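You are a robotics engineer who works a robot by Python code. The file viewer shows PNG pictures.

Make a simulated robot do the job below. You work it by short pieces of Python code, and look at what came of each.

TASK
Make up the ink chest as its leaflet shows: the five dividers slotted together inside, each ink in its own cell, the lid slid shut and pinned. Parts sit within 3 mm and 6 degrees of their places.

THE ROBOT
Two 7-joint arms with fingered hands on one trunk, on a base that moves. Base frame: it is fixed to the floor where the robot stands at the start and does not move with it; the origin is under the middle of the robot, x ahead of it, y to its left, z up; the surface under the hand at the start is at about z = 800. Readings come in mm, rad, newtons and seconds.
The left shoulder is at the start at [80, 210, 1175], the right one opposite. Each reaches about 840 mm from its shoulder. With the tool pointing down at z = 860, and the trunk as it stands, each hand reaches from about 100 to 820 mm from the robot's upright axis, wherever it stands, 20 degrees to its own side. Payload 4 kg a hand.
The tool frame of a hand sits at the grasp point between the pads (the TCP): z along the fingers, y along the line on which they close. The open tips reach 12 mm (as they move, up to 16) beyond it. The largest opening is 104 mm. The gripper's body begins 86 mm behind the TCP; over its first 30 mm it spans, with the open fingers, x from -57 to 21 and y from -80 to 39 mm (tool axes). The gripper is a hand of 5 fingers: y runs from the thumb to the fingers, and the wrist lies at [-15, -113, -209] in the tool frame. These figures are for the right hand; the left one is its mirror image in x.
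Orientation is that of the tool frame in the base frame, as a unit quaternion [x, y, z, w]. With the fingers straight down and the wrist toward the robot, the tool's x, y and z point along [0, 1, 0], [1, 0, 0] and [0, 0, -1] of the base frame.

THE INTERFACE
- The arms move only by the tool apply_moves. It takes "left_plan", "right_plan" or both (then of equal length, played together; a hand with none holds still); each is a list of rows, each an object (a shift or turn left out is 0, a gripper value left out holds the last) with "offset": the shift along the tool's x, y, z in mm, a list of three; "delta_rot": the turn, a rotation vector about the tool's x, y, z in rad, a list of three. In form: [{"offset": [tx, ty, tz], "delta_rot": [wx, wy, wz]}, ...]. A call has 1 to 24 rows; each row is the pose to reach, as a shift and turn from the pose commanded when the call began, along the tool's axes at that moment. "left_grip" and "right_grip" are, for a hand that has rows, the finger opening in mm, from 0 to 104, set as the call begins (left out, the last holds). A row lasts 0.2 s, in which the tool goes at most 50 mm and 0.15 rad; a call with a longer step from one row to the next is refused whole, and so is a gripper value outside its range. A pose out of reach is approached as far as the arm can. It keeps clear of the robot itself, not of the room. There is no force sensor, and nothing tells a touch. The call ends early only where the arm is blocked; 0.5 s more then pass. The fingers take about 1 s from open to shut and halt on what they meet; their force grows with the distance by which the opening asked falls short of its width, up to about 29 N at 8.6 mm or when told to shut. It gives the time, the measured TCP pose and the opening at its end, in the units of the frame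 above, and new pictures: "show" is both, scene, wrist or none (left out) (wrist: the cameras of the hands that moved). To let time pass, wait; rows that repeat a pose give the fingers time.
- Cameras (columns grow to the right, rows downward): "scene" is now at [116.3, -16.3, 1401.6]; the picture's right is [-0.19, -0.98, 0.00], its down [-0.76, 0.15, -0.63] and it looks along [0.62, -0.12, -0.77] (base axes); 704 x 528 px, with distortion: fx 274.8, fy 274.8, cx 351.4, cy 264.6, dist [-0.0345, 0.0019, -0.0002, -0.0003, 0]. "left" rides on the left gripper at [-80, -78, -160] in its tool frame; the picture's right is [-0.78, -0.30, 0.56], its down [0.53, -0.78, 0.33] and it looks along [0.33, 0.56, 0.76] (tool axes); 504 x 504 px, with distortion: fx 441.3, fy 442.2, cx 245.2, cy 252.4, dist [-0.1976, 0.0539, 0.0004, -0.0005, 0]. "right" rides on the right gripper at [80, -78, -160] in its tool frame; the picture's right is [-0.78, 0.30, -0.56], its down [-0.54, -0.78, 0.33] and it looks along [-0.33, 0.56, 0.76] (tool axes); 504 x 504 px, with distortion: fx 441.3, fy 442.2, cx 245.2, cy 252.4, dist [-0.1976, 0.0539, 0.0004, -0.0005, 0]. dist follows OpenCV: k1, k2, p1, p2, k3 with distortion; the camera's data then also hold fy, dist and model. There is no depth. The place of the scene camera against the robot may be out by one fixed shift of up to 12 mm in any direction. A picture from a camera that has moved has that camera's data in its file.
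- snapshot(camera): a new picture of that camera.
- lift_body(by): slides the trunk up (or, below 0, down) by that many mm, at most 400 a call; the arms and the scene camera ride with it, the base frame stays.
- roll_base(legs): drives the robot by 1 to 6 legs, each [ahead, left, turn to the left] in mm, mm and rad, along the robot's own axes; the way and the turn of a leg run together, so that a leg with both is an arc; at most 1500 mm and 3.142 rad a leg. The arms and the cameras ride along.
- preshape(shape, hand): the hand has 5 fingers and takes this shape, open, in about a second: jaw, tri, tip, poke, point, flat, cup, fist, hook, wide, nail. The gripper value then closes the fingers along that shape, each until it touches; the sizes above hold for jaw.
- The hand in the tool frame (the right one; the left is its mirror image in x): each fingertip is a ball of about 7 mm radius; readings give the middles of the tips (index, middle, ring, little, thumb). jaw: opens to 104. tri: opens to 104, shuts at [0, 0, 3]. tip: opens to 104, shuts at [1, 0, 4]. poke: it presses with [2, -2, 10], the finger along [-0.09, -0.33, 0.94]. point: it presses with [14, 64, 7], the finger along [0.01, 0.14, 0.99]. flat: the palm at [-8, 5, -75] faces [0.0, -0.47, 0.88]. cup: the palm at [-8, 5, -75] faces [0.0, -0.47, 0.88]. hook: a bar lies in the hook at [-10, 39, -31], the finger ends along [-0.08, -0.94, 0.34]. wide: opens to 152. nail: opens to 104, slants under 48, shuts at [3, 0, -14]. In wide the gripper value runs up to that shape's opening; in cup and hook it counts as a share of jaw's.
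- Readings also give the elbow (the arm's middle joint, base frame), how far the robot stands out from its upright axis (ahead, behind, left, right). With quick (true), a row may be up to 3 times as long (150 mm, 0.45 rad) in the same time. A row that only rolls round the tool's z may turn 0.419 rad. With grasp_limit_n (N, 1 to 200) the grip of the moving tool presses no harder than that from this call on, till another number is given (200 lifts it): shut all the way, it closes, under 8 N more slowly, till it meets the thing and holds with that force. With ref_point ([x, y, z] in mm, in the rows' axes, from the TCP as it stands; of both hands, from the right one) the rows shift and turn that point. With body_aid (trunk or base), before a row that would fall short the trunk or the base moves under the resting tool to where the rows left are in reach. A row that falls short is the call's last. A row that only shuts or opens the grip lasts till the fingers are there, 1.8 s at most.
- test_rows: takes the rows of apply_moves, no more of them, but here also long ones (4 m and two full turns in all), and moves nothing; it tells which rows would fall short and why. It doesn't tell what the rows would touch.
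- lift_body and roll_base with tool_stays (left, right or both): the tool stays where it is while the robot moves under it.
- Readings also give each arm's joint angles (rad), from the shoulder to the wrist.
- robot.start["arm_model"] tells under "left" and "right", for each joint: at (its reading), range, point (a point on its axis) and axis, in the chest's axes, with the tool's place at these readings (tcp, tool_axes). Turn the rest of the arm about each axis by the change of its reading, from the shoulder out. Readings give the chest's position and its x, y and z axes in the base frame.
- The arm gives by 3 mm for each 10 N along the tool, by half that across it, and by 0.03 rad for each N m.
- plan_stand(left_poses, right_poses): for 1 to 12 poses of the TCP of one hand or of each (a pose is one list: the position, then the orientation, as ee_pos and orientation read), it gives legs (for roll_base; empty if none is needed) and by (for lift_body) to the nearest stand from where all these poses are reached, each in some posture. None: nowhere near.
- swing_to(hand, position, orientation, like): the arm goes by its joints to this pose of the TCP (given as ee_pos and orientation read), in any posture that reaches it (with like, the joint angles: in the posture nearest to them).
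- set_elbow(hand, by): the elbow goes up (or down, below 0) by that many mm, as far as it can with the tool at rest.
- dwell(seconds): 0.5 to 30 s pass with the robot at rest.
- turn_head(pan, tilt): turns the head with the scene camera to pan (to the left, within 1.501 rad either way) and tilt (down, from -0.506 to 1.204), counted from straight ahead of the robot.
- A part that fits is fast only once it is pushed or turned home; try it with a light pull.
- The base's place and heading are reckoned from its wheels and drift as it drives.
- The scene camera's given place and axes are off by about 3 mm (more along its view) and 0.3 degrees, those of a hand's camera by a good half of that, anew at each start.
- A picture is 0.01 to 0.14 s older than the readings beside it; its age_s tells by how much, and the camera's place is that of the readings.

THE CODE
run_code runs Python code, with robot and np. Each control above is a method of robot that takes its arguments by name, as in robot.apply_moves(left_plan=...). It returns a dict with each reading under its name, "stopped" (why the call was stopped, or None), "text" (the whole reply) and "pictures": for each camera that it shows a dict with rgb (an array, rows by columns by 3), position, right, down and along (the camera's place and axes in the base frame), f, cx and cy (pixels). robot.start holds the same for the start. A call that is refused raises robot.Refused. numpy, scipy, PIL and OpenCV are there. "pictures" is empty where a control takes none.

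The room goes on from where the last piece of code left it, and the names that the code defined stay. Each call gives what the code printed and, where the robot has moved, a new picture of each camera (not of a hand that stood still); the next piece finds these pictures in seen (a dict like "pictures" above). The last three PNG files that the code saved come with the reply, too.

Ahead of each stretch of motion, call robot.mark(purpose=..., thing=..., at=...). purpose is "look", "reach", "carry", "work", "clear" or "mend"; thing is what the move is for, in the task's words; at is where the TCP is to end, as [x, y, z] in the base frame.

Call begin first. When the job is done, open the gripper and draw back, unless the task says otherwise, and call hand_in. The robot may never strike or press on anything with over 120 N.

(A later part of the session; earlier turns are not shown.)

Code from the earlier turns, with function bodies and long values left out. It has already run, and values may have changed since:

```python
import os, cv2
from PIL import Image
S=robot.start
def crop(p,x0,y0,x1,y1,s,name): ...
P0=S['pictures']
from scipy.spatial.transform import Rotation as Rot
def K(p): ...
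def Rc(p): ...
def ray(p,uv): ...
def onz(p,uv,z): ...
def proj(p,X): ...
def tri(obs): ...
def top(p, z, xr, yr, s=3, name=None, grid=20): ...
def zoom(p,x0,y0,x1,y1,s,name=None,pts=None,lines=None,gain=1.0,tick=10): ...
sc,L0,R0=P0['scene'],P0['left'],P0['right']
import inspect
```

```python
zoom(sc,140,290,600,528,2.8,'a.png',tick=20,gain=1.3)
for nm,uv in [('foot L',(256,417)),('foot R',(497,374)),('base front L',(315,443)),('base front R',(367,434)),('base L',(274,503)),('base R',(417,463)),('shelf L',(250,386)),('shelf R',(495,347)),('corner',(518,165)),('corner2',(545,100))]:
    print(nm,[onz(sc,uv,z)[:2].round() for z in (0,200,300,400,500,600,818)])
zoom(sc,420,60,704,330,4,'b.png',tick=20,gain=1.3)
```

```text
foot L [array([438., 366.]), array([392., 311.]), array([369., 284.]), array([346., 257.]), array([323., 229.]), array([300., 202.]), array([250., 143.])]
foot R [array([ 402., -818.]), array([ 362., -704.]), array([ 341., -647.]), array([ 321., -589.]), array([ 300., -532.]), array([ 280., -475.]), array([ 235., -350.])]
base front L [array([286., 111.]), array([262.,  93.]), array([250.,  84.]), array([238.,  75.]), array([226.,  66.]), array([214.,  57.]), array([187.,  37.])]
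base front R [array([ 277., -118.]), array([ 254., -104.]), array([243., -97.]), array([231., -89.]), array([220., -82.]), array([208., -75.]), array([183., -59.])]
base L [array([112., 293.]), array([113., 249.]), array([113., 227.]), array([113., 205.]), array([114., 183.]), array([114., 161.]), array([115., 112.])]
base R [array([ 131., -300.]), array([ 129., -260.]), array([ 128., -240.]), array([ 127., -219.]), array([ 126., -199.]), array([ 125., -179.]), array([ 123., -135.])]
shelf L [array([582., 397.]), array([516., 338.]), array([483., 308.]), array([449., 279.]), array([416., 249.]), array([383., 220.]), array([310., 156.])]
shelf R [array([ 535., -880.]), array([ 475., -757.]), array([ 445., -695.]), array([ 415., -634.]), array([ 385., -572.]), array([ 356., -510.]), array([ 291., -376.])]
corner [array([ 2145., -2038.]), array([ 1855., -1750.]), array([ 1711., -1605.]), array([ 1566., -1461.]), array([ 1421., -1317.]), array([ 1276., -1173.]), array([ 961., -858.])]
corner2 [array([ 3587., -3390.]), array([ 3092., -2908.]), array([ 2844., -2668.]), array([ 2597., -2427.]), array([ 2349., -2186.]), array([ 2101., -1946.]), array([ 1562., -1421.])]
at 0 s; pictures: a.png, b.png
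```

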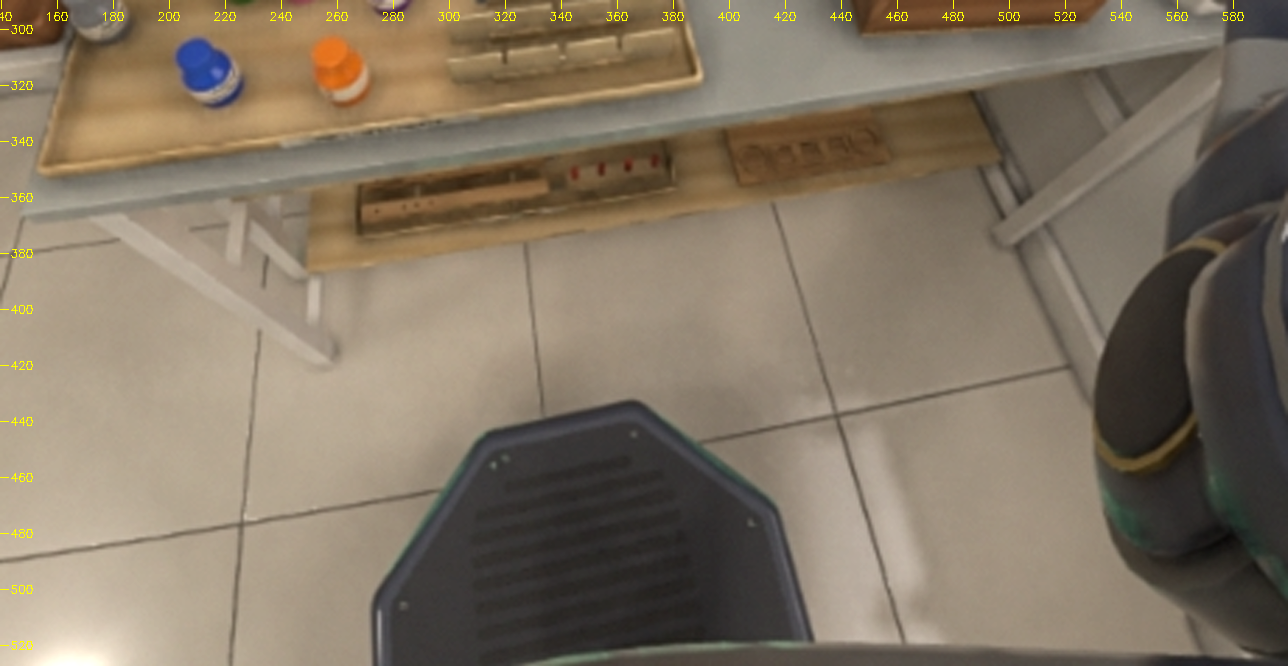

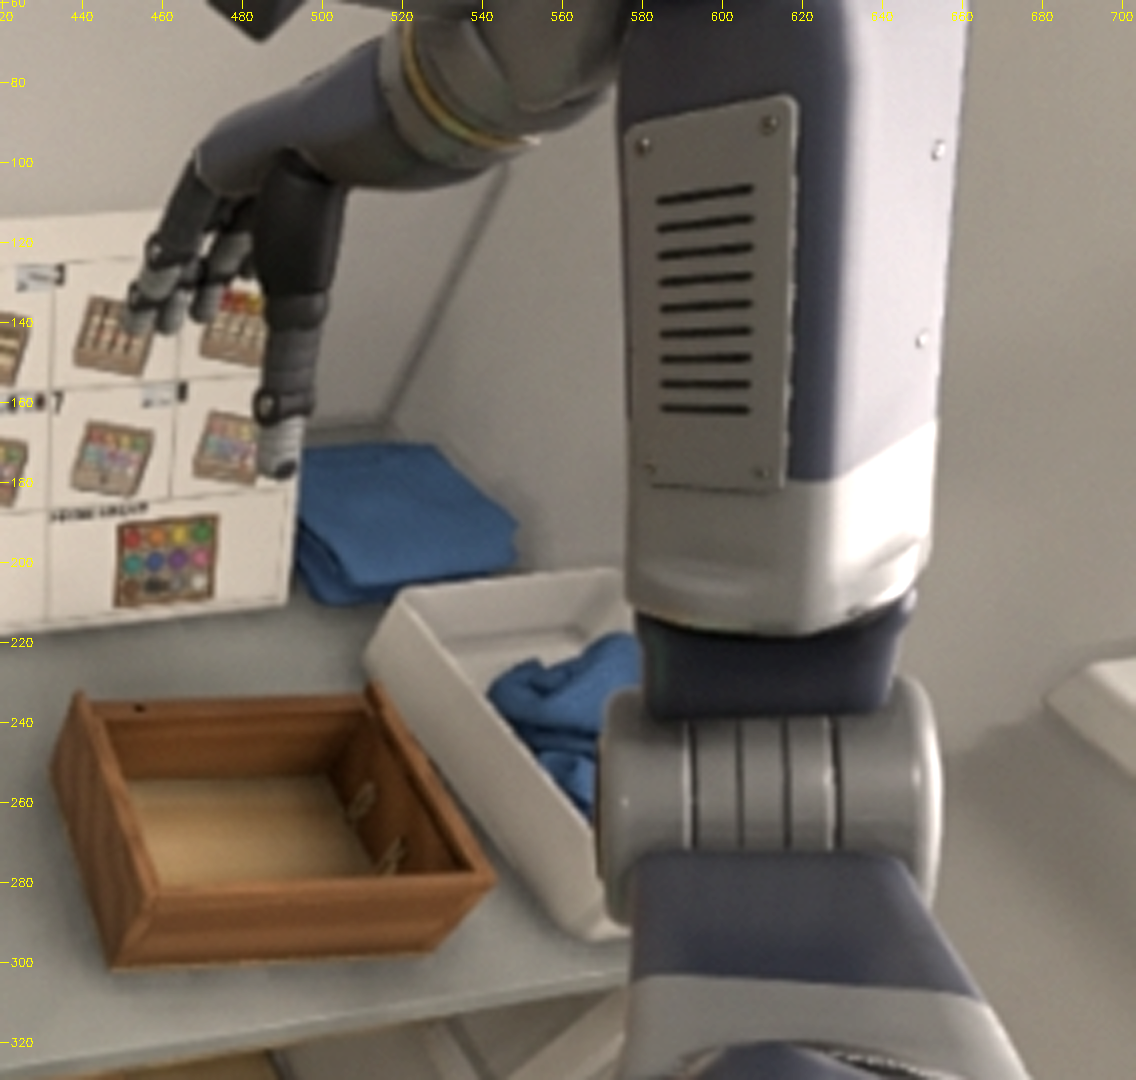

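```python
from scipy.optimize import least_squares
AM=S['arm_model']
def fk(h,q,full=False):
    m=AM[h]; R=np.eye(3); t=np.zeros(3); pts=[]
    for i in range(7):
        a=np.array(m['axis'][i]);a=a/np.linalg.norm(a); p=np.array(m['point'][i])
        pts.append(R@p+t)
        Ri=Rot.from_rotvec(a*(q[i]-m['at'][i])).as_matrix()
        t=R@(p-Ri@p)+t; R=R@Ri
    P=R@np.array(m['tcp'])+t; O=R@np.array(m['tool_axes']).T
    return (P,O,pts) if full else (P,O)
def ori(yaw,pitch=0,roll=0):
    # yaw: direction of tool y (deg). pitch>0: fingers lean toward tool +y; roll>0: fingers lean toward tool +x
    B=np.array([[0,1,0],[1,0,0],[0,0,-1.]]).T
    return Rot.from_euler('z',yaw,degrees=True).as_matrix()@B@Rot.from_euler('x',-pitch,degrees=True).as_matrix()@Rot.from_euler('y',roll,degrees=True).as_matrix()
def ik(h,P,O,stand,q0=None):
    bx,by,th,cz=stand
    Rz=Rot.from_euler('z',th,degrees=True).as_matrix()
    Pl=Rz.T@(np.array(P,float)-[bx,by,cz]); Ol=Rz.T@O
    rg=np.array(AM[h]['range']); lo,hi=rg[:,0]+.02,rg[:,1]-.02
    q0=np.clip(np.array(AM[h]['at']) if q0 is None else q0,lo+.01,hi-.01)
    mid=(lo+hi)/2; hw=(hi-lo)/2
    def f(q):
        p,o=fk(h,q)
        return np.r_[p-Pl,300*Rot.from_matrix(o@Ol.T).as_rotvec(),1.0*((q-mid)/hw)**3]
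    r=least_squares(f,q0,bounds=(lo,hi),max_nfev=60)
    return r.x,np.linalg.norm(r.fun[:6]),np.min(np.minimum(r.x-rg[:,0],rg[:,1]-r.x))
tasks={'div pick':([445,-55,850],ori(-1)),'div pick far':([595,-55,850],ori(-1)),
'long put':([472,-432,855],ori(-7)),'long put hi':([472,-432,960],ori(-7)),
'short put L':([500,-385,855],ori(-97)),'short put R':([490,-475,855],ori(-97)),'short put hi':([500,-385,960],ori(-97)),
'yellow':([912,232,875],ori(20)),'white':([815,295,875],ori(25)),'gray':([535,335,880],ori(30)),'orange':([445,125,880],ori(0)),
'cell far R':([530,-500,880],ori(-52)),'cell far R2':([530,-500,880],ori(-142)),'cell near L':([458,-357,880],ori(-52)),'cell near L2':([458,-357,880],ori(38)),
'pin':([925,-130,840],ori(-10)),'lid pick':([660,-58,850],ori(60)),'lid put':([680,-405,905],ori(-127)),'lid shut':([540,-422,905],ori(-127))}
for st in [(140,-150,-30,1176),(150,-130,-35,1176),(150,-200,-25,1176)]:
    print(st)
    for k,(P,O) in tasks.items():
        q,e,m=ik('left',P,O,st); print('  %-14s e=%5.1f m=%.2f'%(k,e,m),q)
```

```text
(140, -150, -30, 1176)
  div pick       e= 29.4 m=0.02 [ 1.04  1.22 -2.55  2.55  0.13 -1.87  2.26]
  div pick far   e=  0.0 m=0.27 [ 1.48  1.45 -2.17  2.3   0.37 -1.23  1.69]
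  long put       e=  0.0 m=0.20 [-0.15  1.2  -1.58  1.48  0.62 -1.81  1.98]
  long put hi    e=  0.0 m=0.29 [-0.16  1.72 -1.76  1.55  1.17 -1.72  2.1 ]
  short put L    e=  0.0 m=0.85 [ 0.54  0.92 -1.43  1.71  1.01 -1.13 -0.11]
  short put R    e=  0.0 m=0.93 [ 0.18  0.99 -1.28  1.42  0.99 -1.08 -0.07]
  short put hi   e=  0.0 m=0.78 [ 0.5   1.29 -1.37  1.79  1.3  -1.18  0.06]
  yellow         e=  0.0 m=0.73 [ 1.02  1.02 -0.23  0.77  0.19 -1.13  0.01]
  white          e=  0.0 m=0.70 [ 1.12  0.81 -0.01  1.13  0.1  -1.31 -0.15]
  gray           e= 87.9 m=0.02 [ 1.85  2.14 -2.55  1.82  1.08 -0.38  1.42]
  orange         e= 84.2 m=0.02 [ 1.85  2.14 -2.55  2.55  0.16 -0.71  1.94]
  cell far R     e=  0.0 m=0.73 [ 0.04  1.16 -1.39  1.39  0.61 -1.27  0.97]
  cell far R2    e=  0.0 m=0.62 [-0.09  1.23 -1.12  0.73  1.63 -1.39 -1.27]
  cell near L    e=  0.0 m=0.53 [ 0.37  1.24 -1.75  2.04  0.57 -1.42  1.36]
  cell near L2   e=  0.0 m=0.13 [-0.27  1.68 -2.03  1.46  1.58 -1.76  2.88]
  pin            e=  0.0 m=0.83 [ 0.69  1.02 -0.87  0.87  0.51 -1.04  0.33]
  lid pick       e=  0.0 m=0.29 [ 0.94  1.52 -1.99  1.83  1.04 -1.72  2.55]
  lid put        e=  0.0 m=0.55 [ 0.21  1.3  -1.12  0.68  1.68 -1.46 -1.33]
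  lid shut       e=  0.0 m=0.73 [ 0.31  1.2  -1.29  1.27  1.61 -1.27 -0.86]
(150, -130, -35, 1176)
  div pick       e= 30.3 m=0.02 [ 0.47  1.29 -2.55  2.55  0.52 -1.99  2.94]
  div pick far   e=  0.0 m=0.21 [ 1.51  1.49 -2.25  2.36  0.32 -1.27  1.83]
  long put       e=  0.0 m=0.14 [-0.12  1.15 -1.51  1.47  0.56 -1.87  1.97]
  long put hi    e=  0.0 m=0.27 [-0.14  1.74 -1.77  1.54  1.21 -1.74  2.14]
  short put L    e=  0.0 m=0.81 [ 0.58  0.84 -1.38  1.75  0.92 -1.19 -0.08]
  short put R    e=  0.0 m=0.92 [ 0.24  0.98 -1.29  1.45  0.95 -1.09 -0.  ]
  short put hi   e=  0.0 m=0.74 [ 0.54  1.24 -1.34  1.83  1.22 -1.23  0.13]
  yellow         e=  0.0 m=0.74 [ 1.13  0.94 -0.21  0.92  0.17 -1.2   0.  ]
  white          e=  0.0 m=0.65 [ 1.13  0.76  0.17  1.24  0.03 -1.36 -0.24]
  gray           e=122.2 m=0.02 [ 1.85  2.14 -2.55  1.9   0.99 -0.54  1.6 ]
  orange         e=103.2 m=0.02 [ 1.85  2.14 -2.55  2.55  0.27 -0.74  1.93]
  cell far R     e=  0.0 m=0.71 [ 0.08  1.17 -1.41  1.41  0.61 -1.3   1.03]
  cell far R2    e=  0.0 m=0.64 [-0.    1.22 -1.14  0.8   1.62 -1.36 -1.2 ]
  cell near L    e=  0.0 m=0.52 [ 0.37  1.27 -1.77  2.04  0.58 -1.45  1.46]
  cell near L2   e=  0.0 m=0.08 [-0.25  1.69 -2.04  1.45  1.62 -1.76  2.92]
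  pin            e=  0.0 m=0.91 [ 0.8   0.95 -0.86  1.    0.45 -1.1   0.37]
  lid pick       e=  0.0 m=0.28 [ 1.    1.53 -2.02  1.89  1.06 -1.73  2.64]
  lid put        e=  0.0 m=0.58 [ 0.33  1.28 -1.16  0.79  1.68 -1.42 -1.24]
  lid shut       e=  0.0 m=0.75 [ 0.39  1.19 -1.3   1.33  1.58 -1.25 -0.79]
(150, -200, -25, 1176)
  div pick       e= 42.9 m=0.02 [ 1.85  1.29 -2.55  2.55  0.   -1.3   1.53]
  div pick far   e=  0.0 m=0.27 [ 1.07 -0.21 -0.55  2.3  -0.02 -1.48 -0.15]
  long put       e=  0.0 m=0.28 [-0.15  1.37 -1.79  1.63  0.82 -1.73  2.16]
  long put hi    e=  0.0 m=0.28 [-0.16  1.74 -1.75  1.7   1.19 -1.73  2.15]
  short put L    e=  0.0 m=0.76 [ 0.59  0.81 -1.41  1.81  0.98 -1.22 -0.21]
  short put R    e=  0.0 m=0.91 [ 0.23  0.96 -1.35  1.55  0.99 -1.1  -0.07]
  short put hi   e=  0.0 m=0.68 [ 0.53  1.21 -1.33  1.89  1.28 -1.25  0.01]
  yellow         e=  0.0 m=0.59 [ 0.98  1.1  -0.26  0.62  0.26 -1.06 -0.06]
  white          e=  0.0 m=0.75 [ 0.98  0.9   0.21  1.    0.01 -1.26 -0.3 ]
  gray           e=  0.0 m=0.29 [ 1.21  0.55  0.6   1.7   0.17 -1.72 -0.78]
  orange         e=168.3 m=0.02 [ 1.85  1.02 -1.51  2.55  0.73 -1.99  0.83]
  cell far R     e=  0.0 m=0.72 [ 0.08  1.16 -1.46  1.53  0.62 -1.29  1.  ]
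  cell far R2    e=  0.0 m=0.63 [-0.02  1.21 -1.21  0.92  1.67 -1.38 -1.22]
  cell near L    e=  0.0 m=0.42 [ 0.42  1.22 -1.8   2.15  0.53 -1.41  1.35]
  cell near L2   e=  0.0 m=0.06 [-0.27  1.7  -2.03  1.61  1.57 -1.74  2.94]
  pin            e=  0.0 m=0.84 [ 0.67  1.01 -0.85  0.88  0.54 -1.03  0.25]
  lid pick       e=  0.0 m=0.30 [ 0.99  1.5  -1.98  1.87  0.96 -1.71  2.47]
  lid put        e=  0.0 m=0.55 [ 0.26  1.29 -1.19  0.81  1.73 -1.46 -1.31]
  lid shut       e=  0.0 m=0.73 [ 0.35  1.19 -1.34  1.39  1.63 -1.28 -0.86]
at 0 s; pictures: none, as the robot has not moved
```

```python
from scipy.spatial.transform import Slerp
import pickle
LOG=[]   # (tag, reply)
CMD={h:(np.array(S[h+'_ee_pos'],float),Rot.from_quat(S[h+'_orientation']).as_matrix()) for h in ('left','right')}
LAST=[S]
def pose(r,h): return np.array(r[h+'_ee_pos'],float),Rot.from_quat(r[h+'_orientation']).as_matrix()
def ypr(O):
    B=np.array([[0,1,0],[1,0,0],[0,0,-1.]]).T
    e=Rot.from_matrix(B.T@O).as_euler('ZXY',degrees=True)
    return np.array([-e[0],-e[1],e[2]])
def rep(r,h):
    p,O=pose(r,h)
    print('t=%.1f'%r['time'],h,'pos',p,'ypr',ypr(O),'err',p-CMD[h][0],'gap',r[h+'_finger_gap'],'stopped',r['stopped'])
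def keep(tag,r):
    LOG.append((tag,r)); LAST[0]=r; return r
def path(h,wps,v=45,w=0.13,blend=30,vend=None,start=None,acc=22):
    """wps: list of (pos,O[,vmax]); corners rounded; returns the list of poses, one a row"""
    p0,O0=start if start is not None else CMD[h]
    Ps=[np.array(p0,float)]+[np.array(x[0],float) for x in wps]; Os=[O0]+[x[1] for x in wps]
    Vs=[(x[2] if len(x)>2 else v) for x in wps]
    # dense polyline in (pos, cumulative segment index)
    pts=[];
    L=[max(np.linalg.norm(Ps[i+1]-Ps[i]),1e-6) for i in range(len(wps))]
    A=[Rot.from_matrix(Os[i].T@Os[i+1]).magnitude() for i in range(len(wps))]
    def at(s):
        i=min(int(s),len(wps)-1); return Ps[i]+(Ps[i+1]-Ps[i])*(s-i)
    ss=np.concatenate([np.linspace(i,i+1,200,endpoint=False) for i in range(len(wps))]+[[len(wps)]])
    X=np.array([at(s) for s in ss])
    bl=blend if np.ndim(blend) else [blend]*len(wps)
    for k in range(1,len(wps)):
        b=min(bl[k-1],.5*L[k-1],.5*L[k])
        if b<=0.01: continue
        s0,s1=k-b/L[k-1],k+b/L[k]; a,c=at(s0),at(s1)
        for j,s in enumerate(ss):
            if s0<s<s1:
                t=.5*(s-s0)/(k-s0) if s<k else .5+.5*(s-k)/(s1-k)
                X[j]=(1-t)**2*a+2*t*(1-t)*Ps[k]+t*t*c
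    sl=Slerp(np.arange(len(Ps)),Rot.from_matrix(np.array(Os)))
    idx=np.minimum(ss[:-1].astype(int),len(wps)-1)
    dl=np.linalg.norm(np.diff(X,axis=0),axis=1); da=np.array(A)[idx]*np.diff(ss)
    d=np.maximum(np.maximum(dl,da*v/w),1e-9)
    vm=np.where(dl>=d*.999,np.array(Vs,float)[idx],np.minimum(v,np.array(Vs,float)[idx]*d/np.maximum(dl,1e-9)))
    vv=np.r_[vm[0],np.minimum(vm[1:],vm[:-1]),vm[-1]]; vv[0]=min(vv[0],8); vv[-1]=min(vv[-1],vend or 6)
    for j in range(1,len(vv)): vv[j]=min(vv[j],np.sqrt(vv[j-1]**2+2*acc*d[j-1]))
    for j in range(len(vv)-2,-1,-1): vv[j]=min(vv[j],np.sqrt(vv[j+1]**2+2*acc*d[j]))
    T=np.r_[0,np.cumsum(d/(.5*(vv[1:]+vv[:-1])))]
    n=max(1,int(np.ceil(T[-1]-1e-6))); tt=np.arange(1,n+1)*T[-1]/n
    sq=np.clip(np.interp(tt,T,ss),0,len(wps))
    return [(np.array([np.interp(s,ss,X[:,k]) for k in range(3)]),sl([s]).as_matrix()[0]) for s in sq]
def rows(h,poses):
    p0,O0=CMD[h]
    return [{'offset':[float(x) for x in O0.T@(p-p0)],'delta_rot':[float(x) for x in Rot.from_matrix(O0.T@O).as_rotvec()]} for p,O in poses]
def play(h,poses,grip=None,show='both',tag='',**kw):
    r=None
    while poses:
        n=len(poses) if len(poses)<=24 else int(np.ceil(len(poses)/np.ceil(len(poses)/24)))
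        part,poses=poses[:n],poses[n:]
        a={h+'_plan':rows(h,part)}
        if grip is not None: a[h+'_grip']=float(grip)
        if not poses and show: a['show']=show
        a.update(kw)
        r=keep(tag,robot.apply_moves(**a))
        if r['stopped']:
            print('STOPPED',r['stopped']); print(r['text']); CMD[h]=pose(r,h); break
        CMD[h]=part[-1]
    rep(r,h); return r
def go(h,wps,grip=None,show='both',tag='',v=45,w=0.13,blend=30,vend=None,**kw):
    return play(h,path(h,wps,v,w,blend,vend),grip,show,tag,**kw)
def test(h,wps,**k):
    ps=path(h,wps,**k); st=max(1,int(np.ceil(len(ps)/24))); sel=ps[::-1][::st][::-1]
    r=robot.test_rows(**{h+'_plan':rows(h,sel)}); print(len(ps),'rows;',r['text']); return r
print(ypr(ori(20,5,-3)))
robot.mark(purpose='reach',thing='long divider',at=[445,-80,860])
r=keep('preshape',robot.preshape(shape='tri',hand='right'))
print(r['text'])
a=robot.snapshot(camera='scene'); b=robot.snapshot(camera='right')
print(a.keys())
```

```text
[20.  5. -3.]
time: 0.9
left_ee_pos: [451.9, 202.2, 1147.7]
left_orientation: [0.707, 0.707, -0.001, 0.0]
left_finger_gap: 103.8
left_shape: jaw
left_fingertips: [[-5.8, 57.9, 2.8], [11.3, 60.0, 4.0], [27.5, 59.6, 0.7], [43.2, 57.3, -18.5], [0.1, -58.2, 2.1]]
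left_joint angles: [0.775, 1.543, -0.742, 1.911, 1.197, -2.014, 0.843]
left_elbow: [284.5, 429.4, 1153.0]
right_ee_pos: [507.2, -305.7, 1153.0]
right_orientation: [0.707, 0.707, -0.001, -0.001]
right_finger_gap: 101.8
right_shape: tri
right_fingertips: [[7.8, 57.8, 3.6], [-8.8, 58.7, 3.9], [-24.9, -8.6, -50.3], [-35.9, -10.3, -55.3], [0.1, -59.1, 2.1]]
right_joint angles: [0.789, 1.393, -0.536, 1.641, 0.944, -2.014, 0.339]
right_elbow: [278.7, -425.3, 1102.9]
trunk travel left (down, up): [-550.0, 290.0]
robot x, y, heading: [1.5, -1.0, 0.003]
stands out: [583.0, 270.0, 506.0, 498.0]
chest position: [2.8, -0.3, 1176.3]
chest axes: [[1.0, 0.0, -0.0026], [0.0, 1.0, 0.0002], [0.0026, -0.0002, 1.0]]
head pan, tilt: [-0.192, 0.883]
dict_keys(['stopped', 'text', 'taken', 'pictures'])
at 1 s; pictures: scene
```

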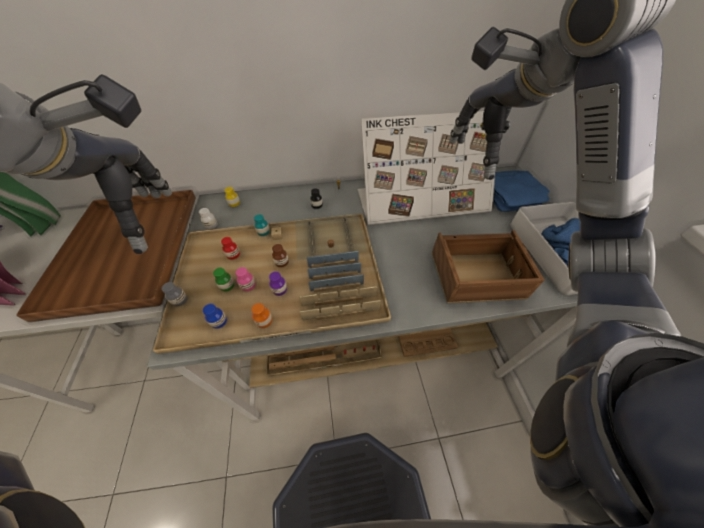

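```python
def simcam(h,P,O):
    p=dict(P0[h]); p0,O0=pose(S,h)
    T=O@O0.T
    p['position']=np.array(P)+T@(p['position']-p0)
    for k in ('right','down','along'): p[k]=T@p[k]
    return p
for uv in [(299.5,311.3),(380.5,300.2),(299,297),(377,286.5),(308,282),(363,274.5),(307,257.5),(358,251)]:
    print(uv,onz(sc,uv,862))
chest=[[420,-322,903],[580,-340,903],[555,-550,903],[395,-530,903]]
for P in [(485,-230,1090),(470,-170,1040),(450,-100,980),(430,-70,930)]:
    c=simcam('right',P,ori(-1)); print(P,proj(c,chest).round().tolist(),proj(c,[[430,35,862],[430,-145,862],[585,10,862],[585,-125,862],[760,-170,830]]).round().tolist())
robot.mark(purpose='reach',thing='long divider',at=[432,-77,855])
r=go('right',[((478,-215,1075),ori(-1))],grip=24,tag='w1')
print(r['right_fingertips'])
zoom(r['pictures']['scene'],340,100,520,240,6,'a.png',gain=1.15)
```

```text
(299.5, 311.3) [438.57  38.85 862.  ]
(380.5, 300.2) [ 432.32 -145.83  862.  ]
(299, 297) [476.53  37.18 862.  ]
(377, 286.5) [ 470.85 -147.38  862.  ]
(308, 282) [515.24  12.72 862.  ]
(363, 274.5) [ 512.19 -122.41  862.  ]
(307, 257.5) [593.69   8.05 862.  ]
(358, 251) [ 590.71 -126.31  862.  ]
(485, -230, 1090) [[178.0, 500.0], [250.0, 337.0], [385.0, 435.0], [346.0, 579.0]] [[-278.0, 280.0], [-30.0, 398.0], [-86.0, 149.0], [43.0, 230.0], [148.0, 150.0]]
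(470, -170, 1040) [[276.0, 510.0], [333.0, 341.0], [451.0, 436.0], [425.0, 582.0]] [[-182.0, 286.0], [59.0, 412.0], [-14.0, 145.0], [123.0, 232.0], [212.0, 150.0]]
(450, -100, 980) [[397.0, 512.0], [430.0, 342.0], [526.0, 433.0], [517.0, 582.0]] [[-71.0, 291.0], [186.0, 424.0], [89.0, 137.0], [231.0, 232.0], [293.0, 148.0]]
(430, -70, 930) [[477.0, 498.0], [493.0, 325.0], [577.0, 421.0], [585.0, 575.0]] [[-0.0, 263.0], [272.0, 410.0], [159.0, 106.0], [302.0, 210.0], [344.0, 131.0]]
t=2.5 right pos [ 477.6 -214.9 1076.4] ypr [-0.97  0.4   0.08] err [-0.4  0.1  1.4] gap 23.8 stopped None
[[8.7, 17.7, 4.4], [-9.2, 17.9, 4.4], [-25.2, -6.7, -54.4], [-37.2, -8.4, -61.8], [0.6, -19.7, 3.1]]
at 3 s; pictures: scene, right, a.png
```

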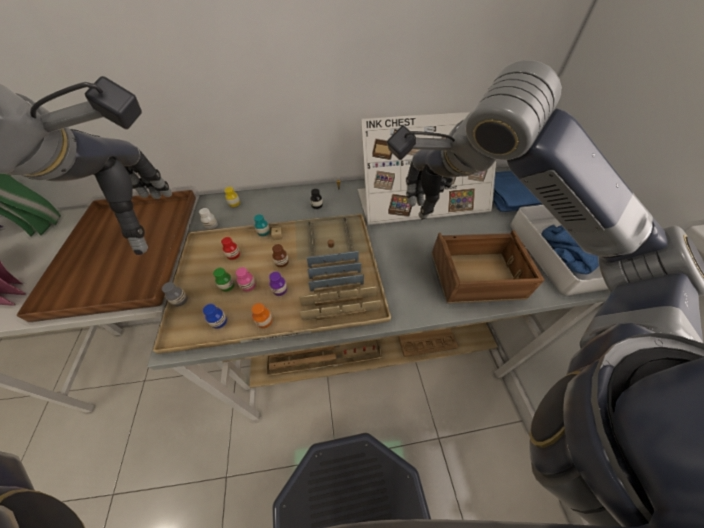

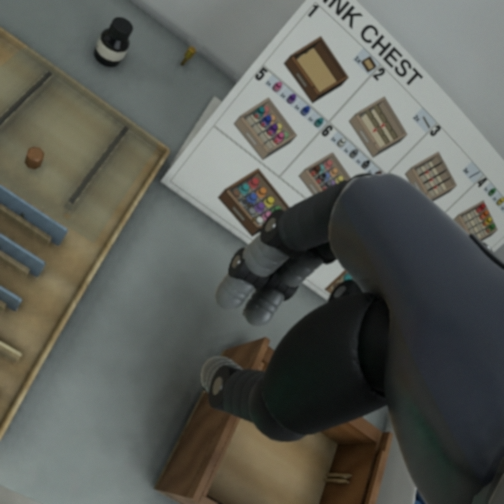

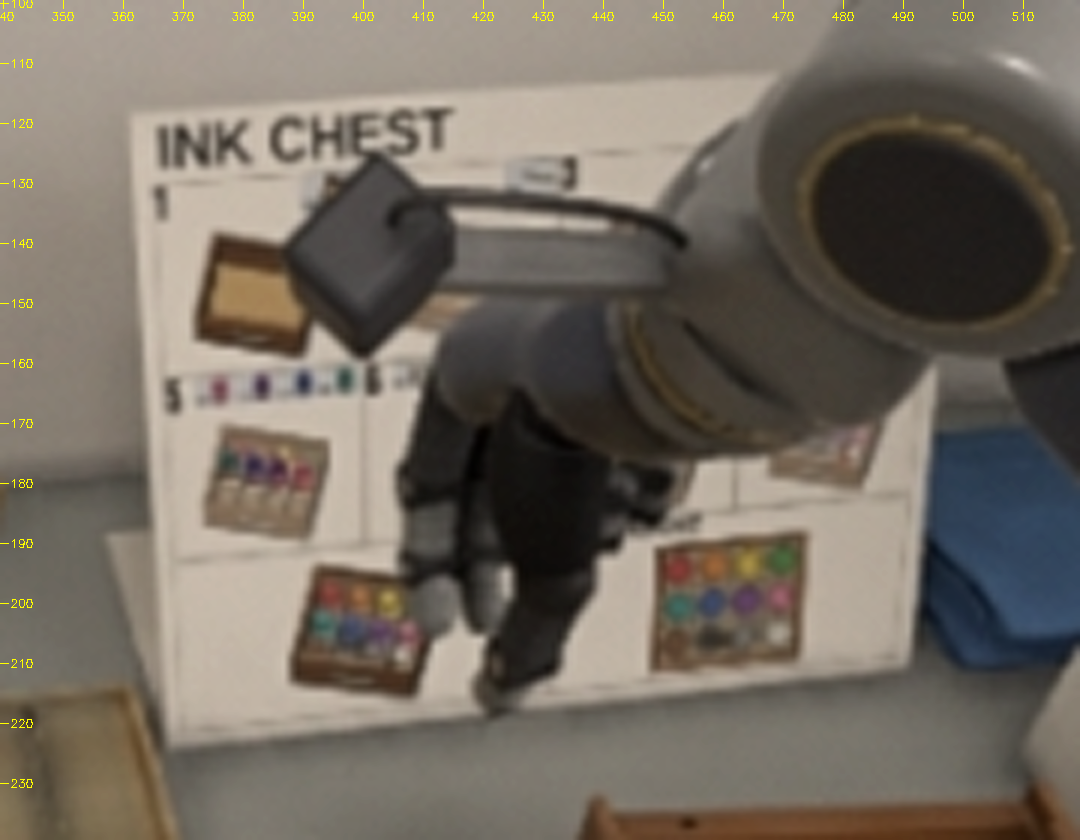

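```python
W1=r; R1=r['pictures']['right']
p,O=pose(r,'right'); tips=p+np.array(r['right_fingertips'])@O.T
zoom(R1,140,220,420,504,4,'a.png',pts=tips[[0,1,4]],gain=1.6,tick=20)
zoom(R1,0,0,220,400,3,'b.png',gain=1.4,tick=20)
zoom(R1,300,20,504,260,5,'c.png',gain=1.3,tick=20)
```

```text
at 3 s; pictures: a.png, b.png, c.png
```

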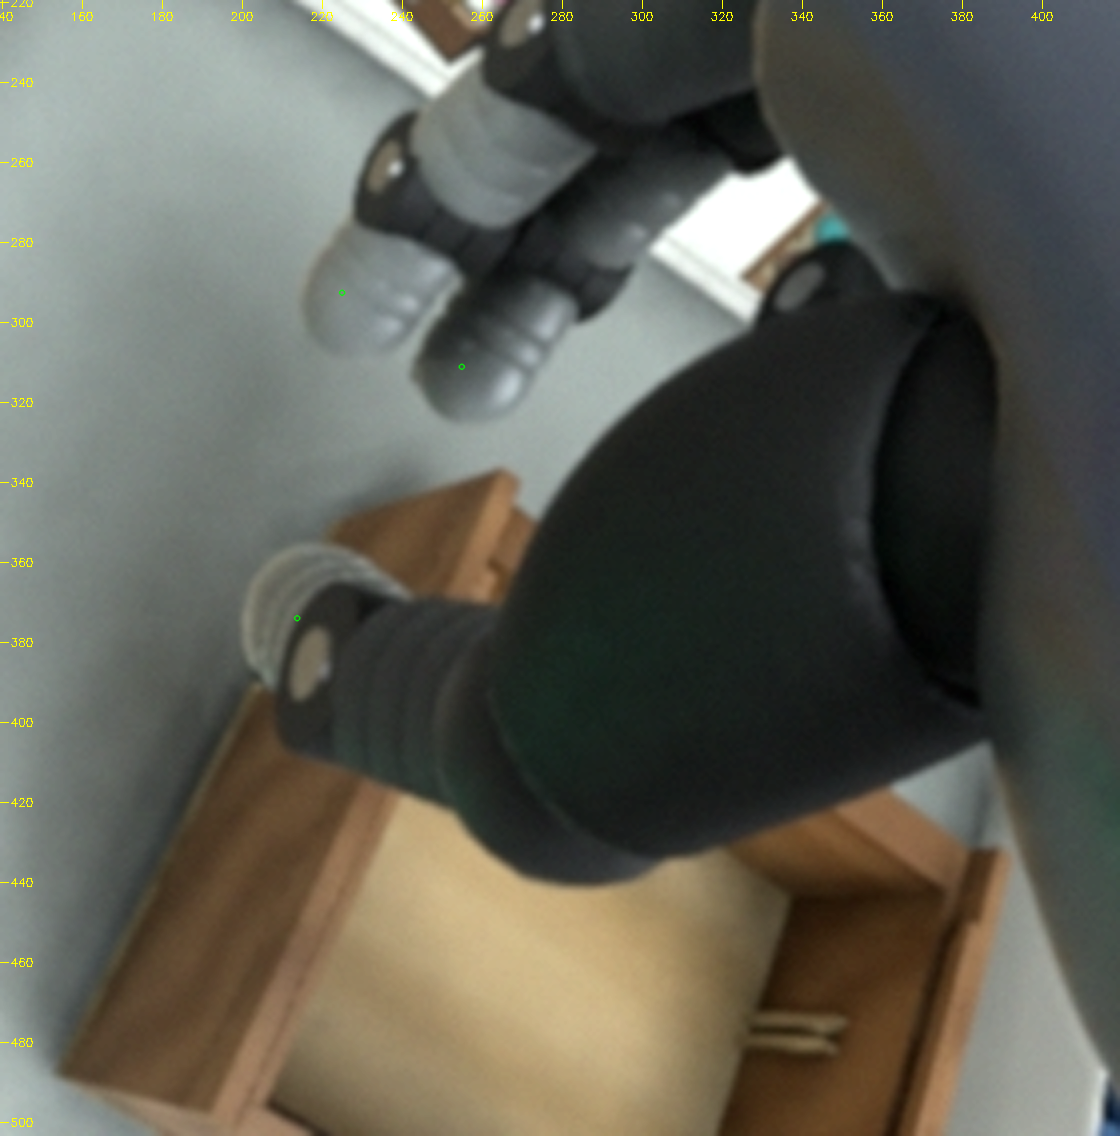

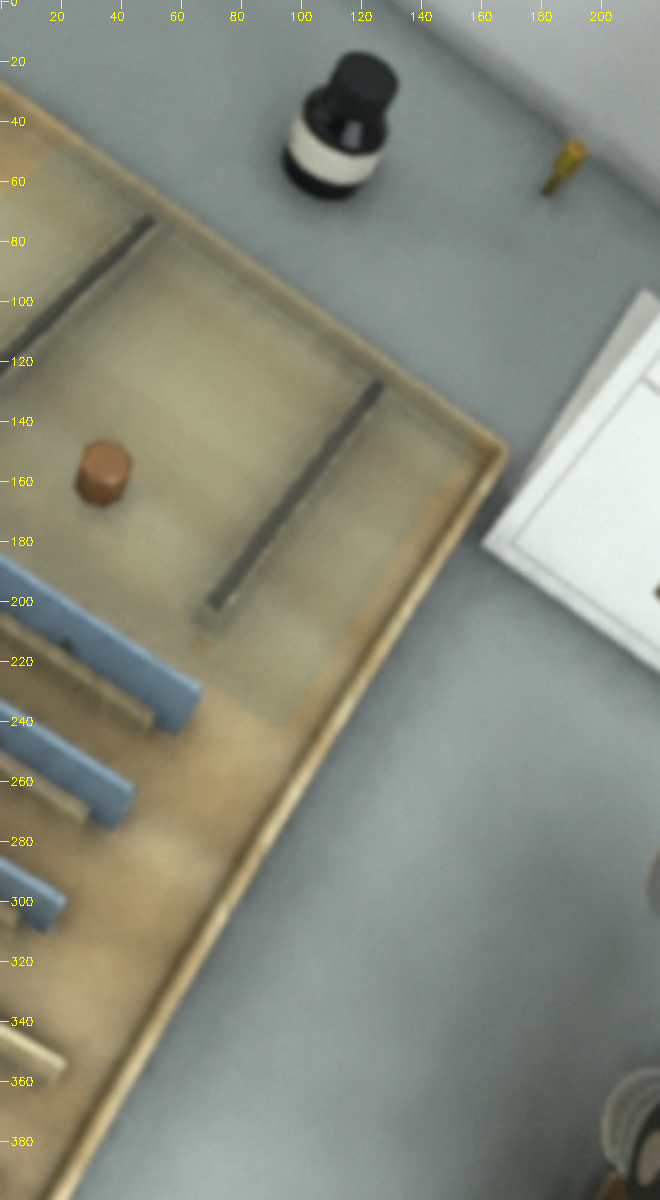

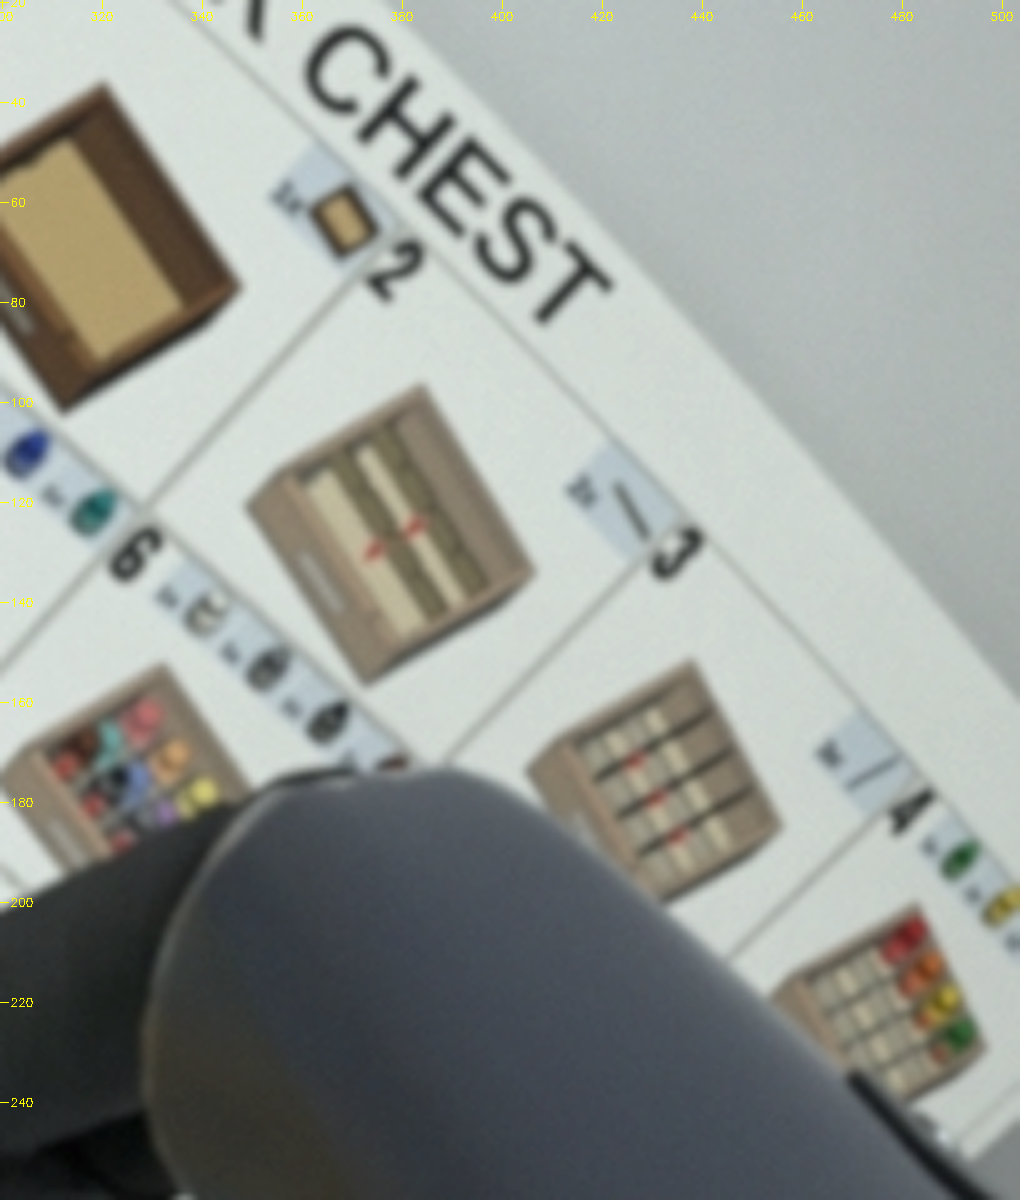

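```python
r=go('right',[((440,-78,955),ori(-1.5))],tag='w2')
W2=r; R2=r['pictures']['right']
zoom(R2,0,60,330,480,3,'a.png',gain=1.3,tick=20)
zoom(r['pictures']['scene'],340,100,520,240,6,'b.png',gain=1.15)
```

```text
t=4.9 right pos [439.4 -78.7 956.2] ypr [-1.62  0.32  0.  ] err [-0.6 -0.7  1.2] gap 24.7 stopped None
at 5 s; pictures: scene, right, a.png, b.png
```

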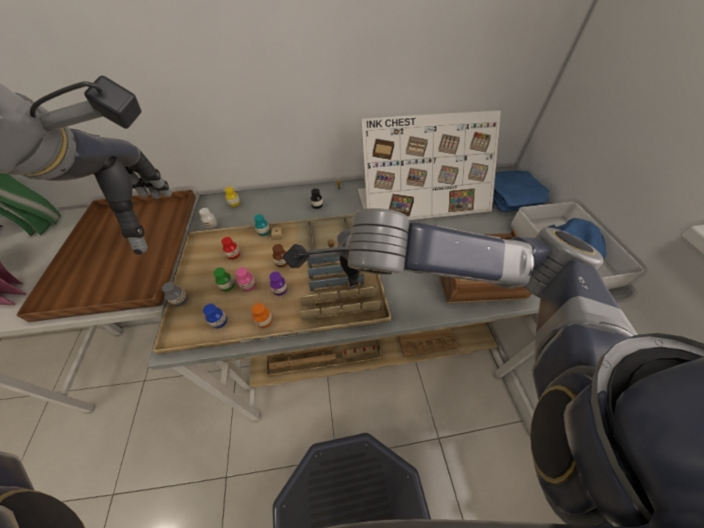

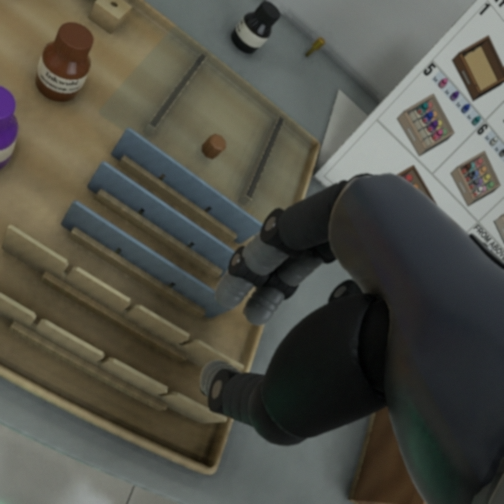

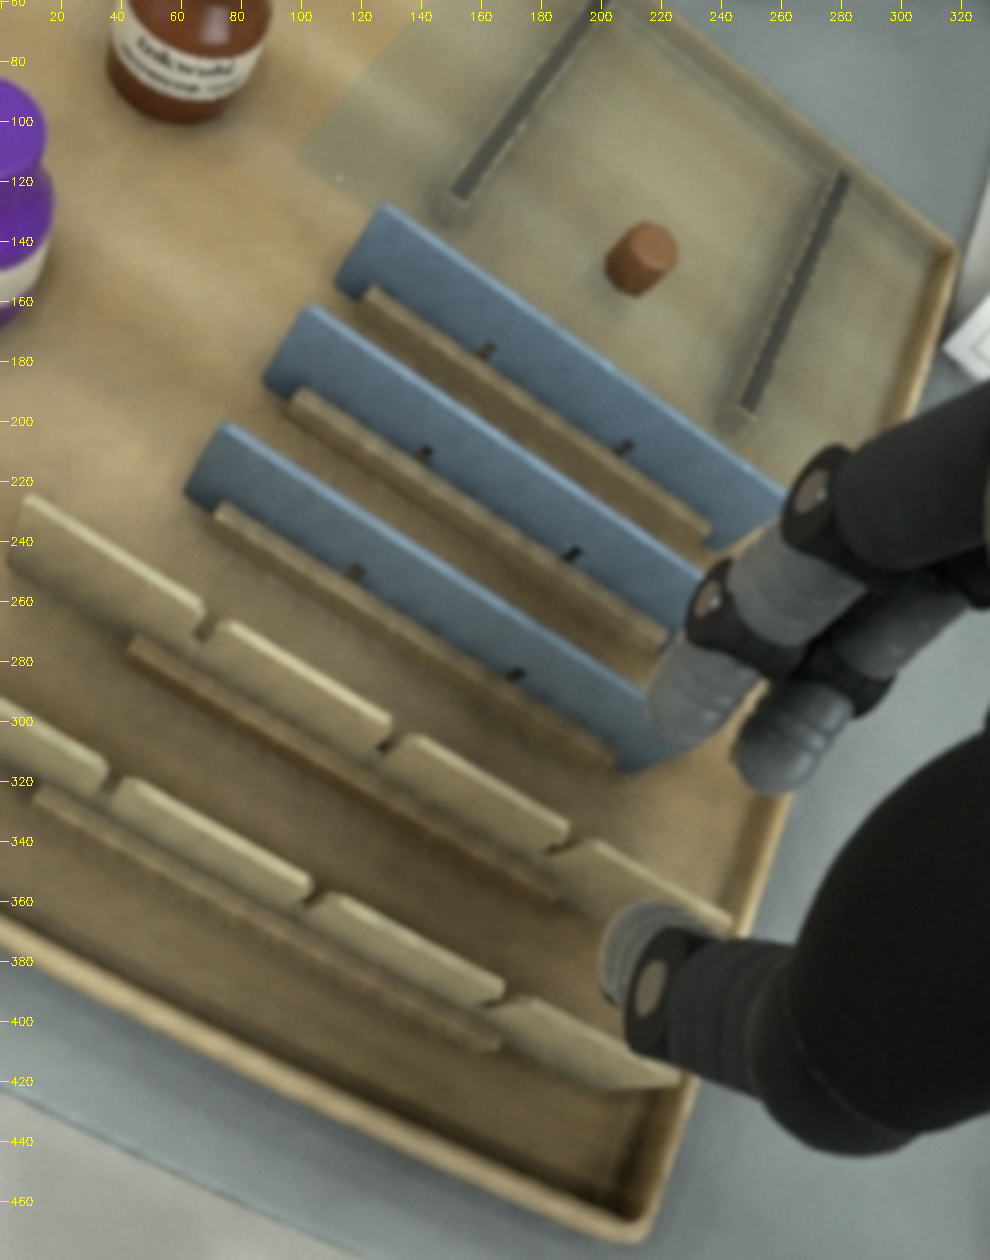

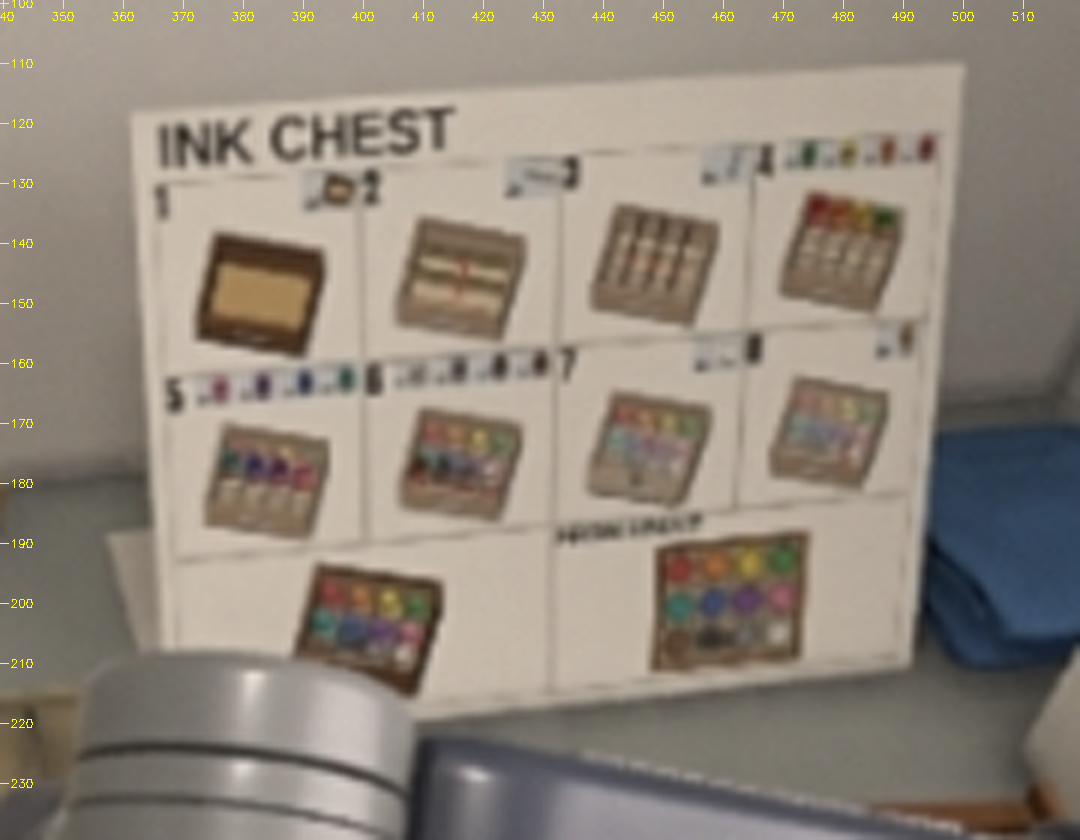

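```python
A=[tri([(R0,(74,184.5)),(R1,(160.5,181)),(R2,(315,175))]),tri([(R0,(84,154)),(R1,(169.5,150)),(R2,(318.5,142))]),tri([(R0,(209,18)),(R1,(313,11)),(R2,(496,9))]),tri([(R1,(35,153.5)),(R2,(217.5,141.5))])]
for a in A: print(a)
SC2=W2['pictures']['scene']
print(tri([(SC2,(499.8,110.3)),(R0,(465,215))]))
print(tri([(SC2,(367.7,224.2)),(R0,(74,184.5))]))
print(SC2['position'],SC2['along'],sc['position'],sc['along'],W1['pictures']['scene']['position'])
for r_ in (S,W1,W2):
    p,O=pose(r_,'right'); c=r_['pictures']['right']
    print(O.T@(c['position']-p),(Rc(c)@O).round(4).tolist(), r_['chest position'], r_['chest axes'][2])
```

```text
(array([ 733.32, -189.56,  808.99]), [0.69, 1.22, 1.84])
(array([ 775.  , -177.92,  817.75]), [0.86, 2.26, 2.22])
(array([ 848.38, -207.03, 1043.06]), [2.25, 3.61, 2.37])
(array([649.47, -61.31, 840.52]), [0.93, 0.93])
(array([ 792.49, -546.66, 1109.38]), [0.21, 0.21])
(array([ 727.55, -188.46,  821.28]), [2.92, 2.92])
[ 116.2  -15.6 1401.7] [ 0.62 -0.12 -0.77] [ 116.3  -16.3 1401.6] [ 0.62 -0.12 -0.77] [ 116.1  -16.2 1402.2]
[  81.    -77.46 -161.68] [[-0.7768, 0.2959, -0.5559], [-0.5347, -0.7764, 0.3337], [-0.333, 0.5565, 0.7612]] [2.9, -0.3, 1176.3] [0.0027, -0.0002, 1.0]
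[  79.51  -78.02 -161.94] [[-0.7769, 0.2949, -0.5564], [-0.5332, -0.7779, 0.3323], [-0.3349, 0.5549, 0.7615]] [2.7, -0.2, 1176.8] [0.0025, -0.0001, 1.0]
[  81.13  -77.42 -160.63] [[-0.7751, 0.2973, -0.5574], [-0.537, -0.7749, 0.3336], [-0.3327, 0.5579, 0.7603]] [2.6, -0.1, 1174.8] [0.0026, 0.0003, 1.0]
at 5 s; pictures: none, as the robot has not moved
```

```python
def tiles(items,name,r=16,s=8,cols=5,gain=1.3):
    """items: (pic,(u,v)[,label]) -> sheet of enlarged crops with a cross at (u,v)"""
    T=[]
    for it in items:
        p,uv=it[0],np.array(it[1],float)
        g=(np.arange(2*r*s)-r*s+.5)/s
        U,V=np.meshgrid(uv[0]+g,uv[1]+g)
        c=cv2.remap(p['rgb'],U.astype(np.float32),V.astype(np.float32),cv2.INTER_CUBIC).astype(float)
        lo,hi=np.percentile(c,1),np.percentile(c,99.7)
        c=np.clip((c-lo*.7)/(hi-lo*.7+1)*255,0,255).astype(np.uint8)
        m=r*s
        for a,b in [((m-14,m),(m-4,m)),((m+4,m),(m+14,m)),((m,m-14),(m,m-4)),((m,m+4),(m,m+14))]: cv2.line(c,a,b,(0,255,0),1)
        for k in range(-(r//5)*5,r+1,5):
            cv2.line(c,(m+k*s,2*m-6),(m+k*s,2*m),(255,255,0),1); cv2.line(c,(0,m+k*s),(6,m+k*s),(255,255,0),1)
        cv2.putText(c,'%s %.1f,%.1f'%(it[2] if len(it)>2 else '',uv[0],uv[1]),(4,14),0,.42,(255,0,0),1)
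        c[-1]=255;c[:,-1]=255
        T.append(c)
    while len(T)%cols: T.append(np.zeros_like(T[0]))
    Image.fromarray(np.vstack([np.hstack(T[i:i+cols]) for i in range(0,len(T),cols)])).save(name)
PIC={'S0':sc,'S2':SC2,'L0':L0,'R0':R0,'R1':R1,'R2':R2}
OBS={
'leafBL':{'S0':(367.7,224.2),'R0':(74,184.5),'R1':(160.5,181),'R2':(315,175)},
'trayFR':{'S0':(362,214.5),'R0':(84,154),'R1':(169.5,150),'R2':(318.5,142)},
'trayNR':{'S0':(390,318.5),'R2':(212,472)},
'knob':{'S0':(330.3,241),'R1':(35,153.5),'R2':(217.5,141.5)},
'railLn':{'L0':(495,156),'R2':(152,123.5)},
'railLf':{'S0':(308.8,221.8),'L0':(440,92.5),'R1':(49,73),'R2':(201,56)},
'railRf':{'S0':(344.2,218),'R0':(40,135),'R1':(125,128),'R2':(281,118.5)},
'railRn':{'R1':(71.5,201),'R2':(248.5,197.5)},
'blockhole':{'S0':(276.3,230.5),'L0':(386,146.5)},
'blackcap':{'S0':(315.3,190.7),'L0':(412.7,22),'R0':(42,35),'R1':(121.5,25),'R2':(269,8)},
'browncap':{'S0':(277.5,248),'L0':(429.5,186.5),'R2':(77,35)},
'pintop':{'S0':(338.5,181.5),'R0':(118.3,56),'R1':(192,49),'R2':(322,41)},
'hole':{'S0':(454.5,237),'R0':(174.5,367.5)},
'chestFL':{'S0':(439.7,233.3),'R0':(150.3,338),'R1':(266,338.5)},
}
it=[(PIC[k],uv,n+' '+k) for n,o in OBS.items() for k,uv in o.items()]
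tiles(it[:20],'a.png'); tiles(it[20:],'b.png')
```

```text
at 5 s; pictures: a.png, b.png
```

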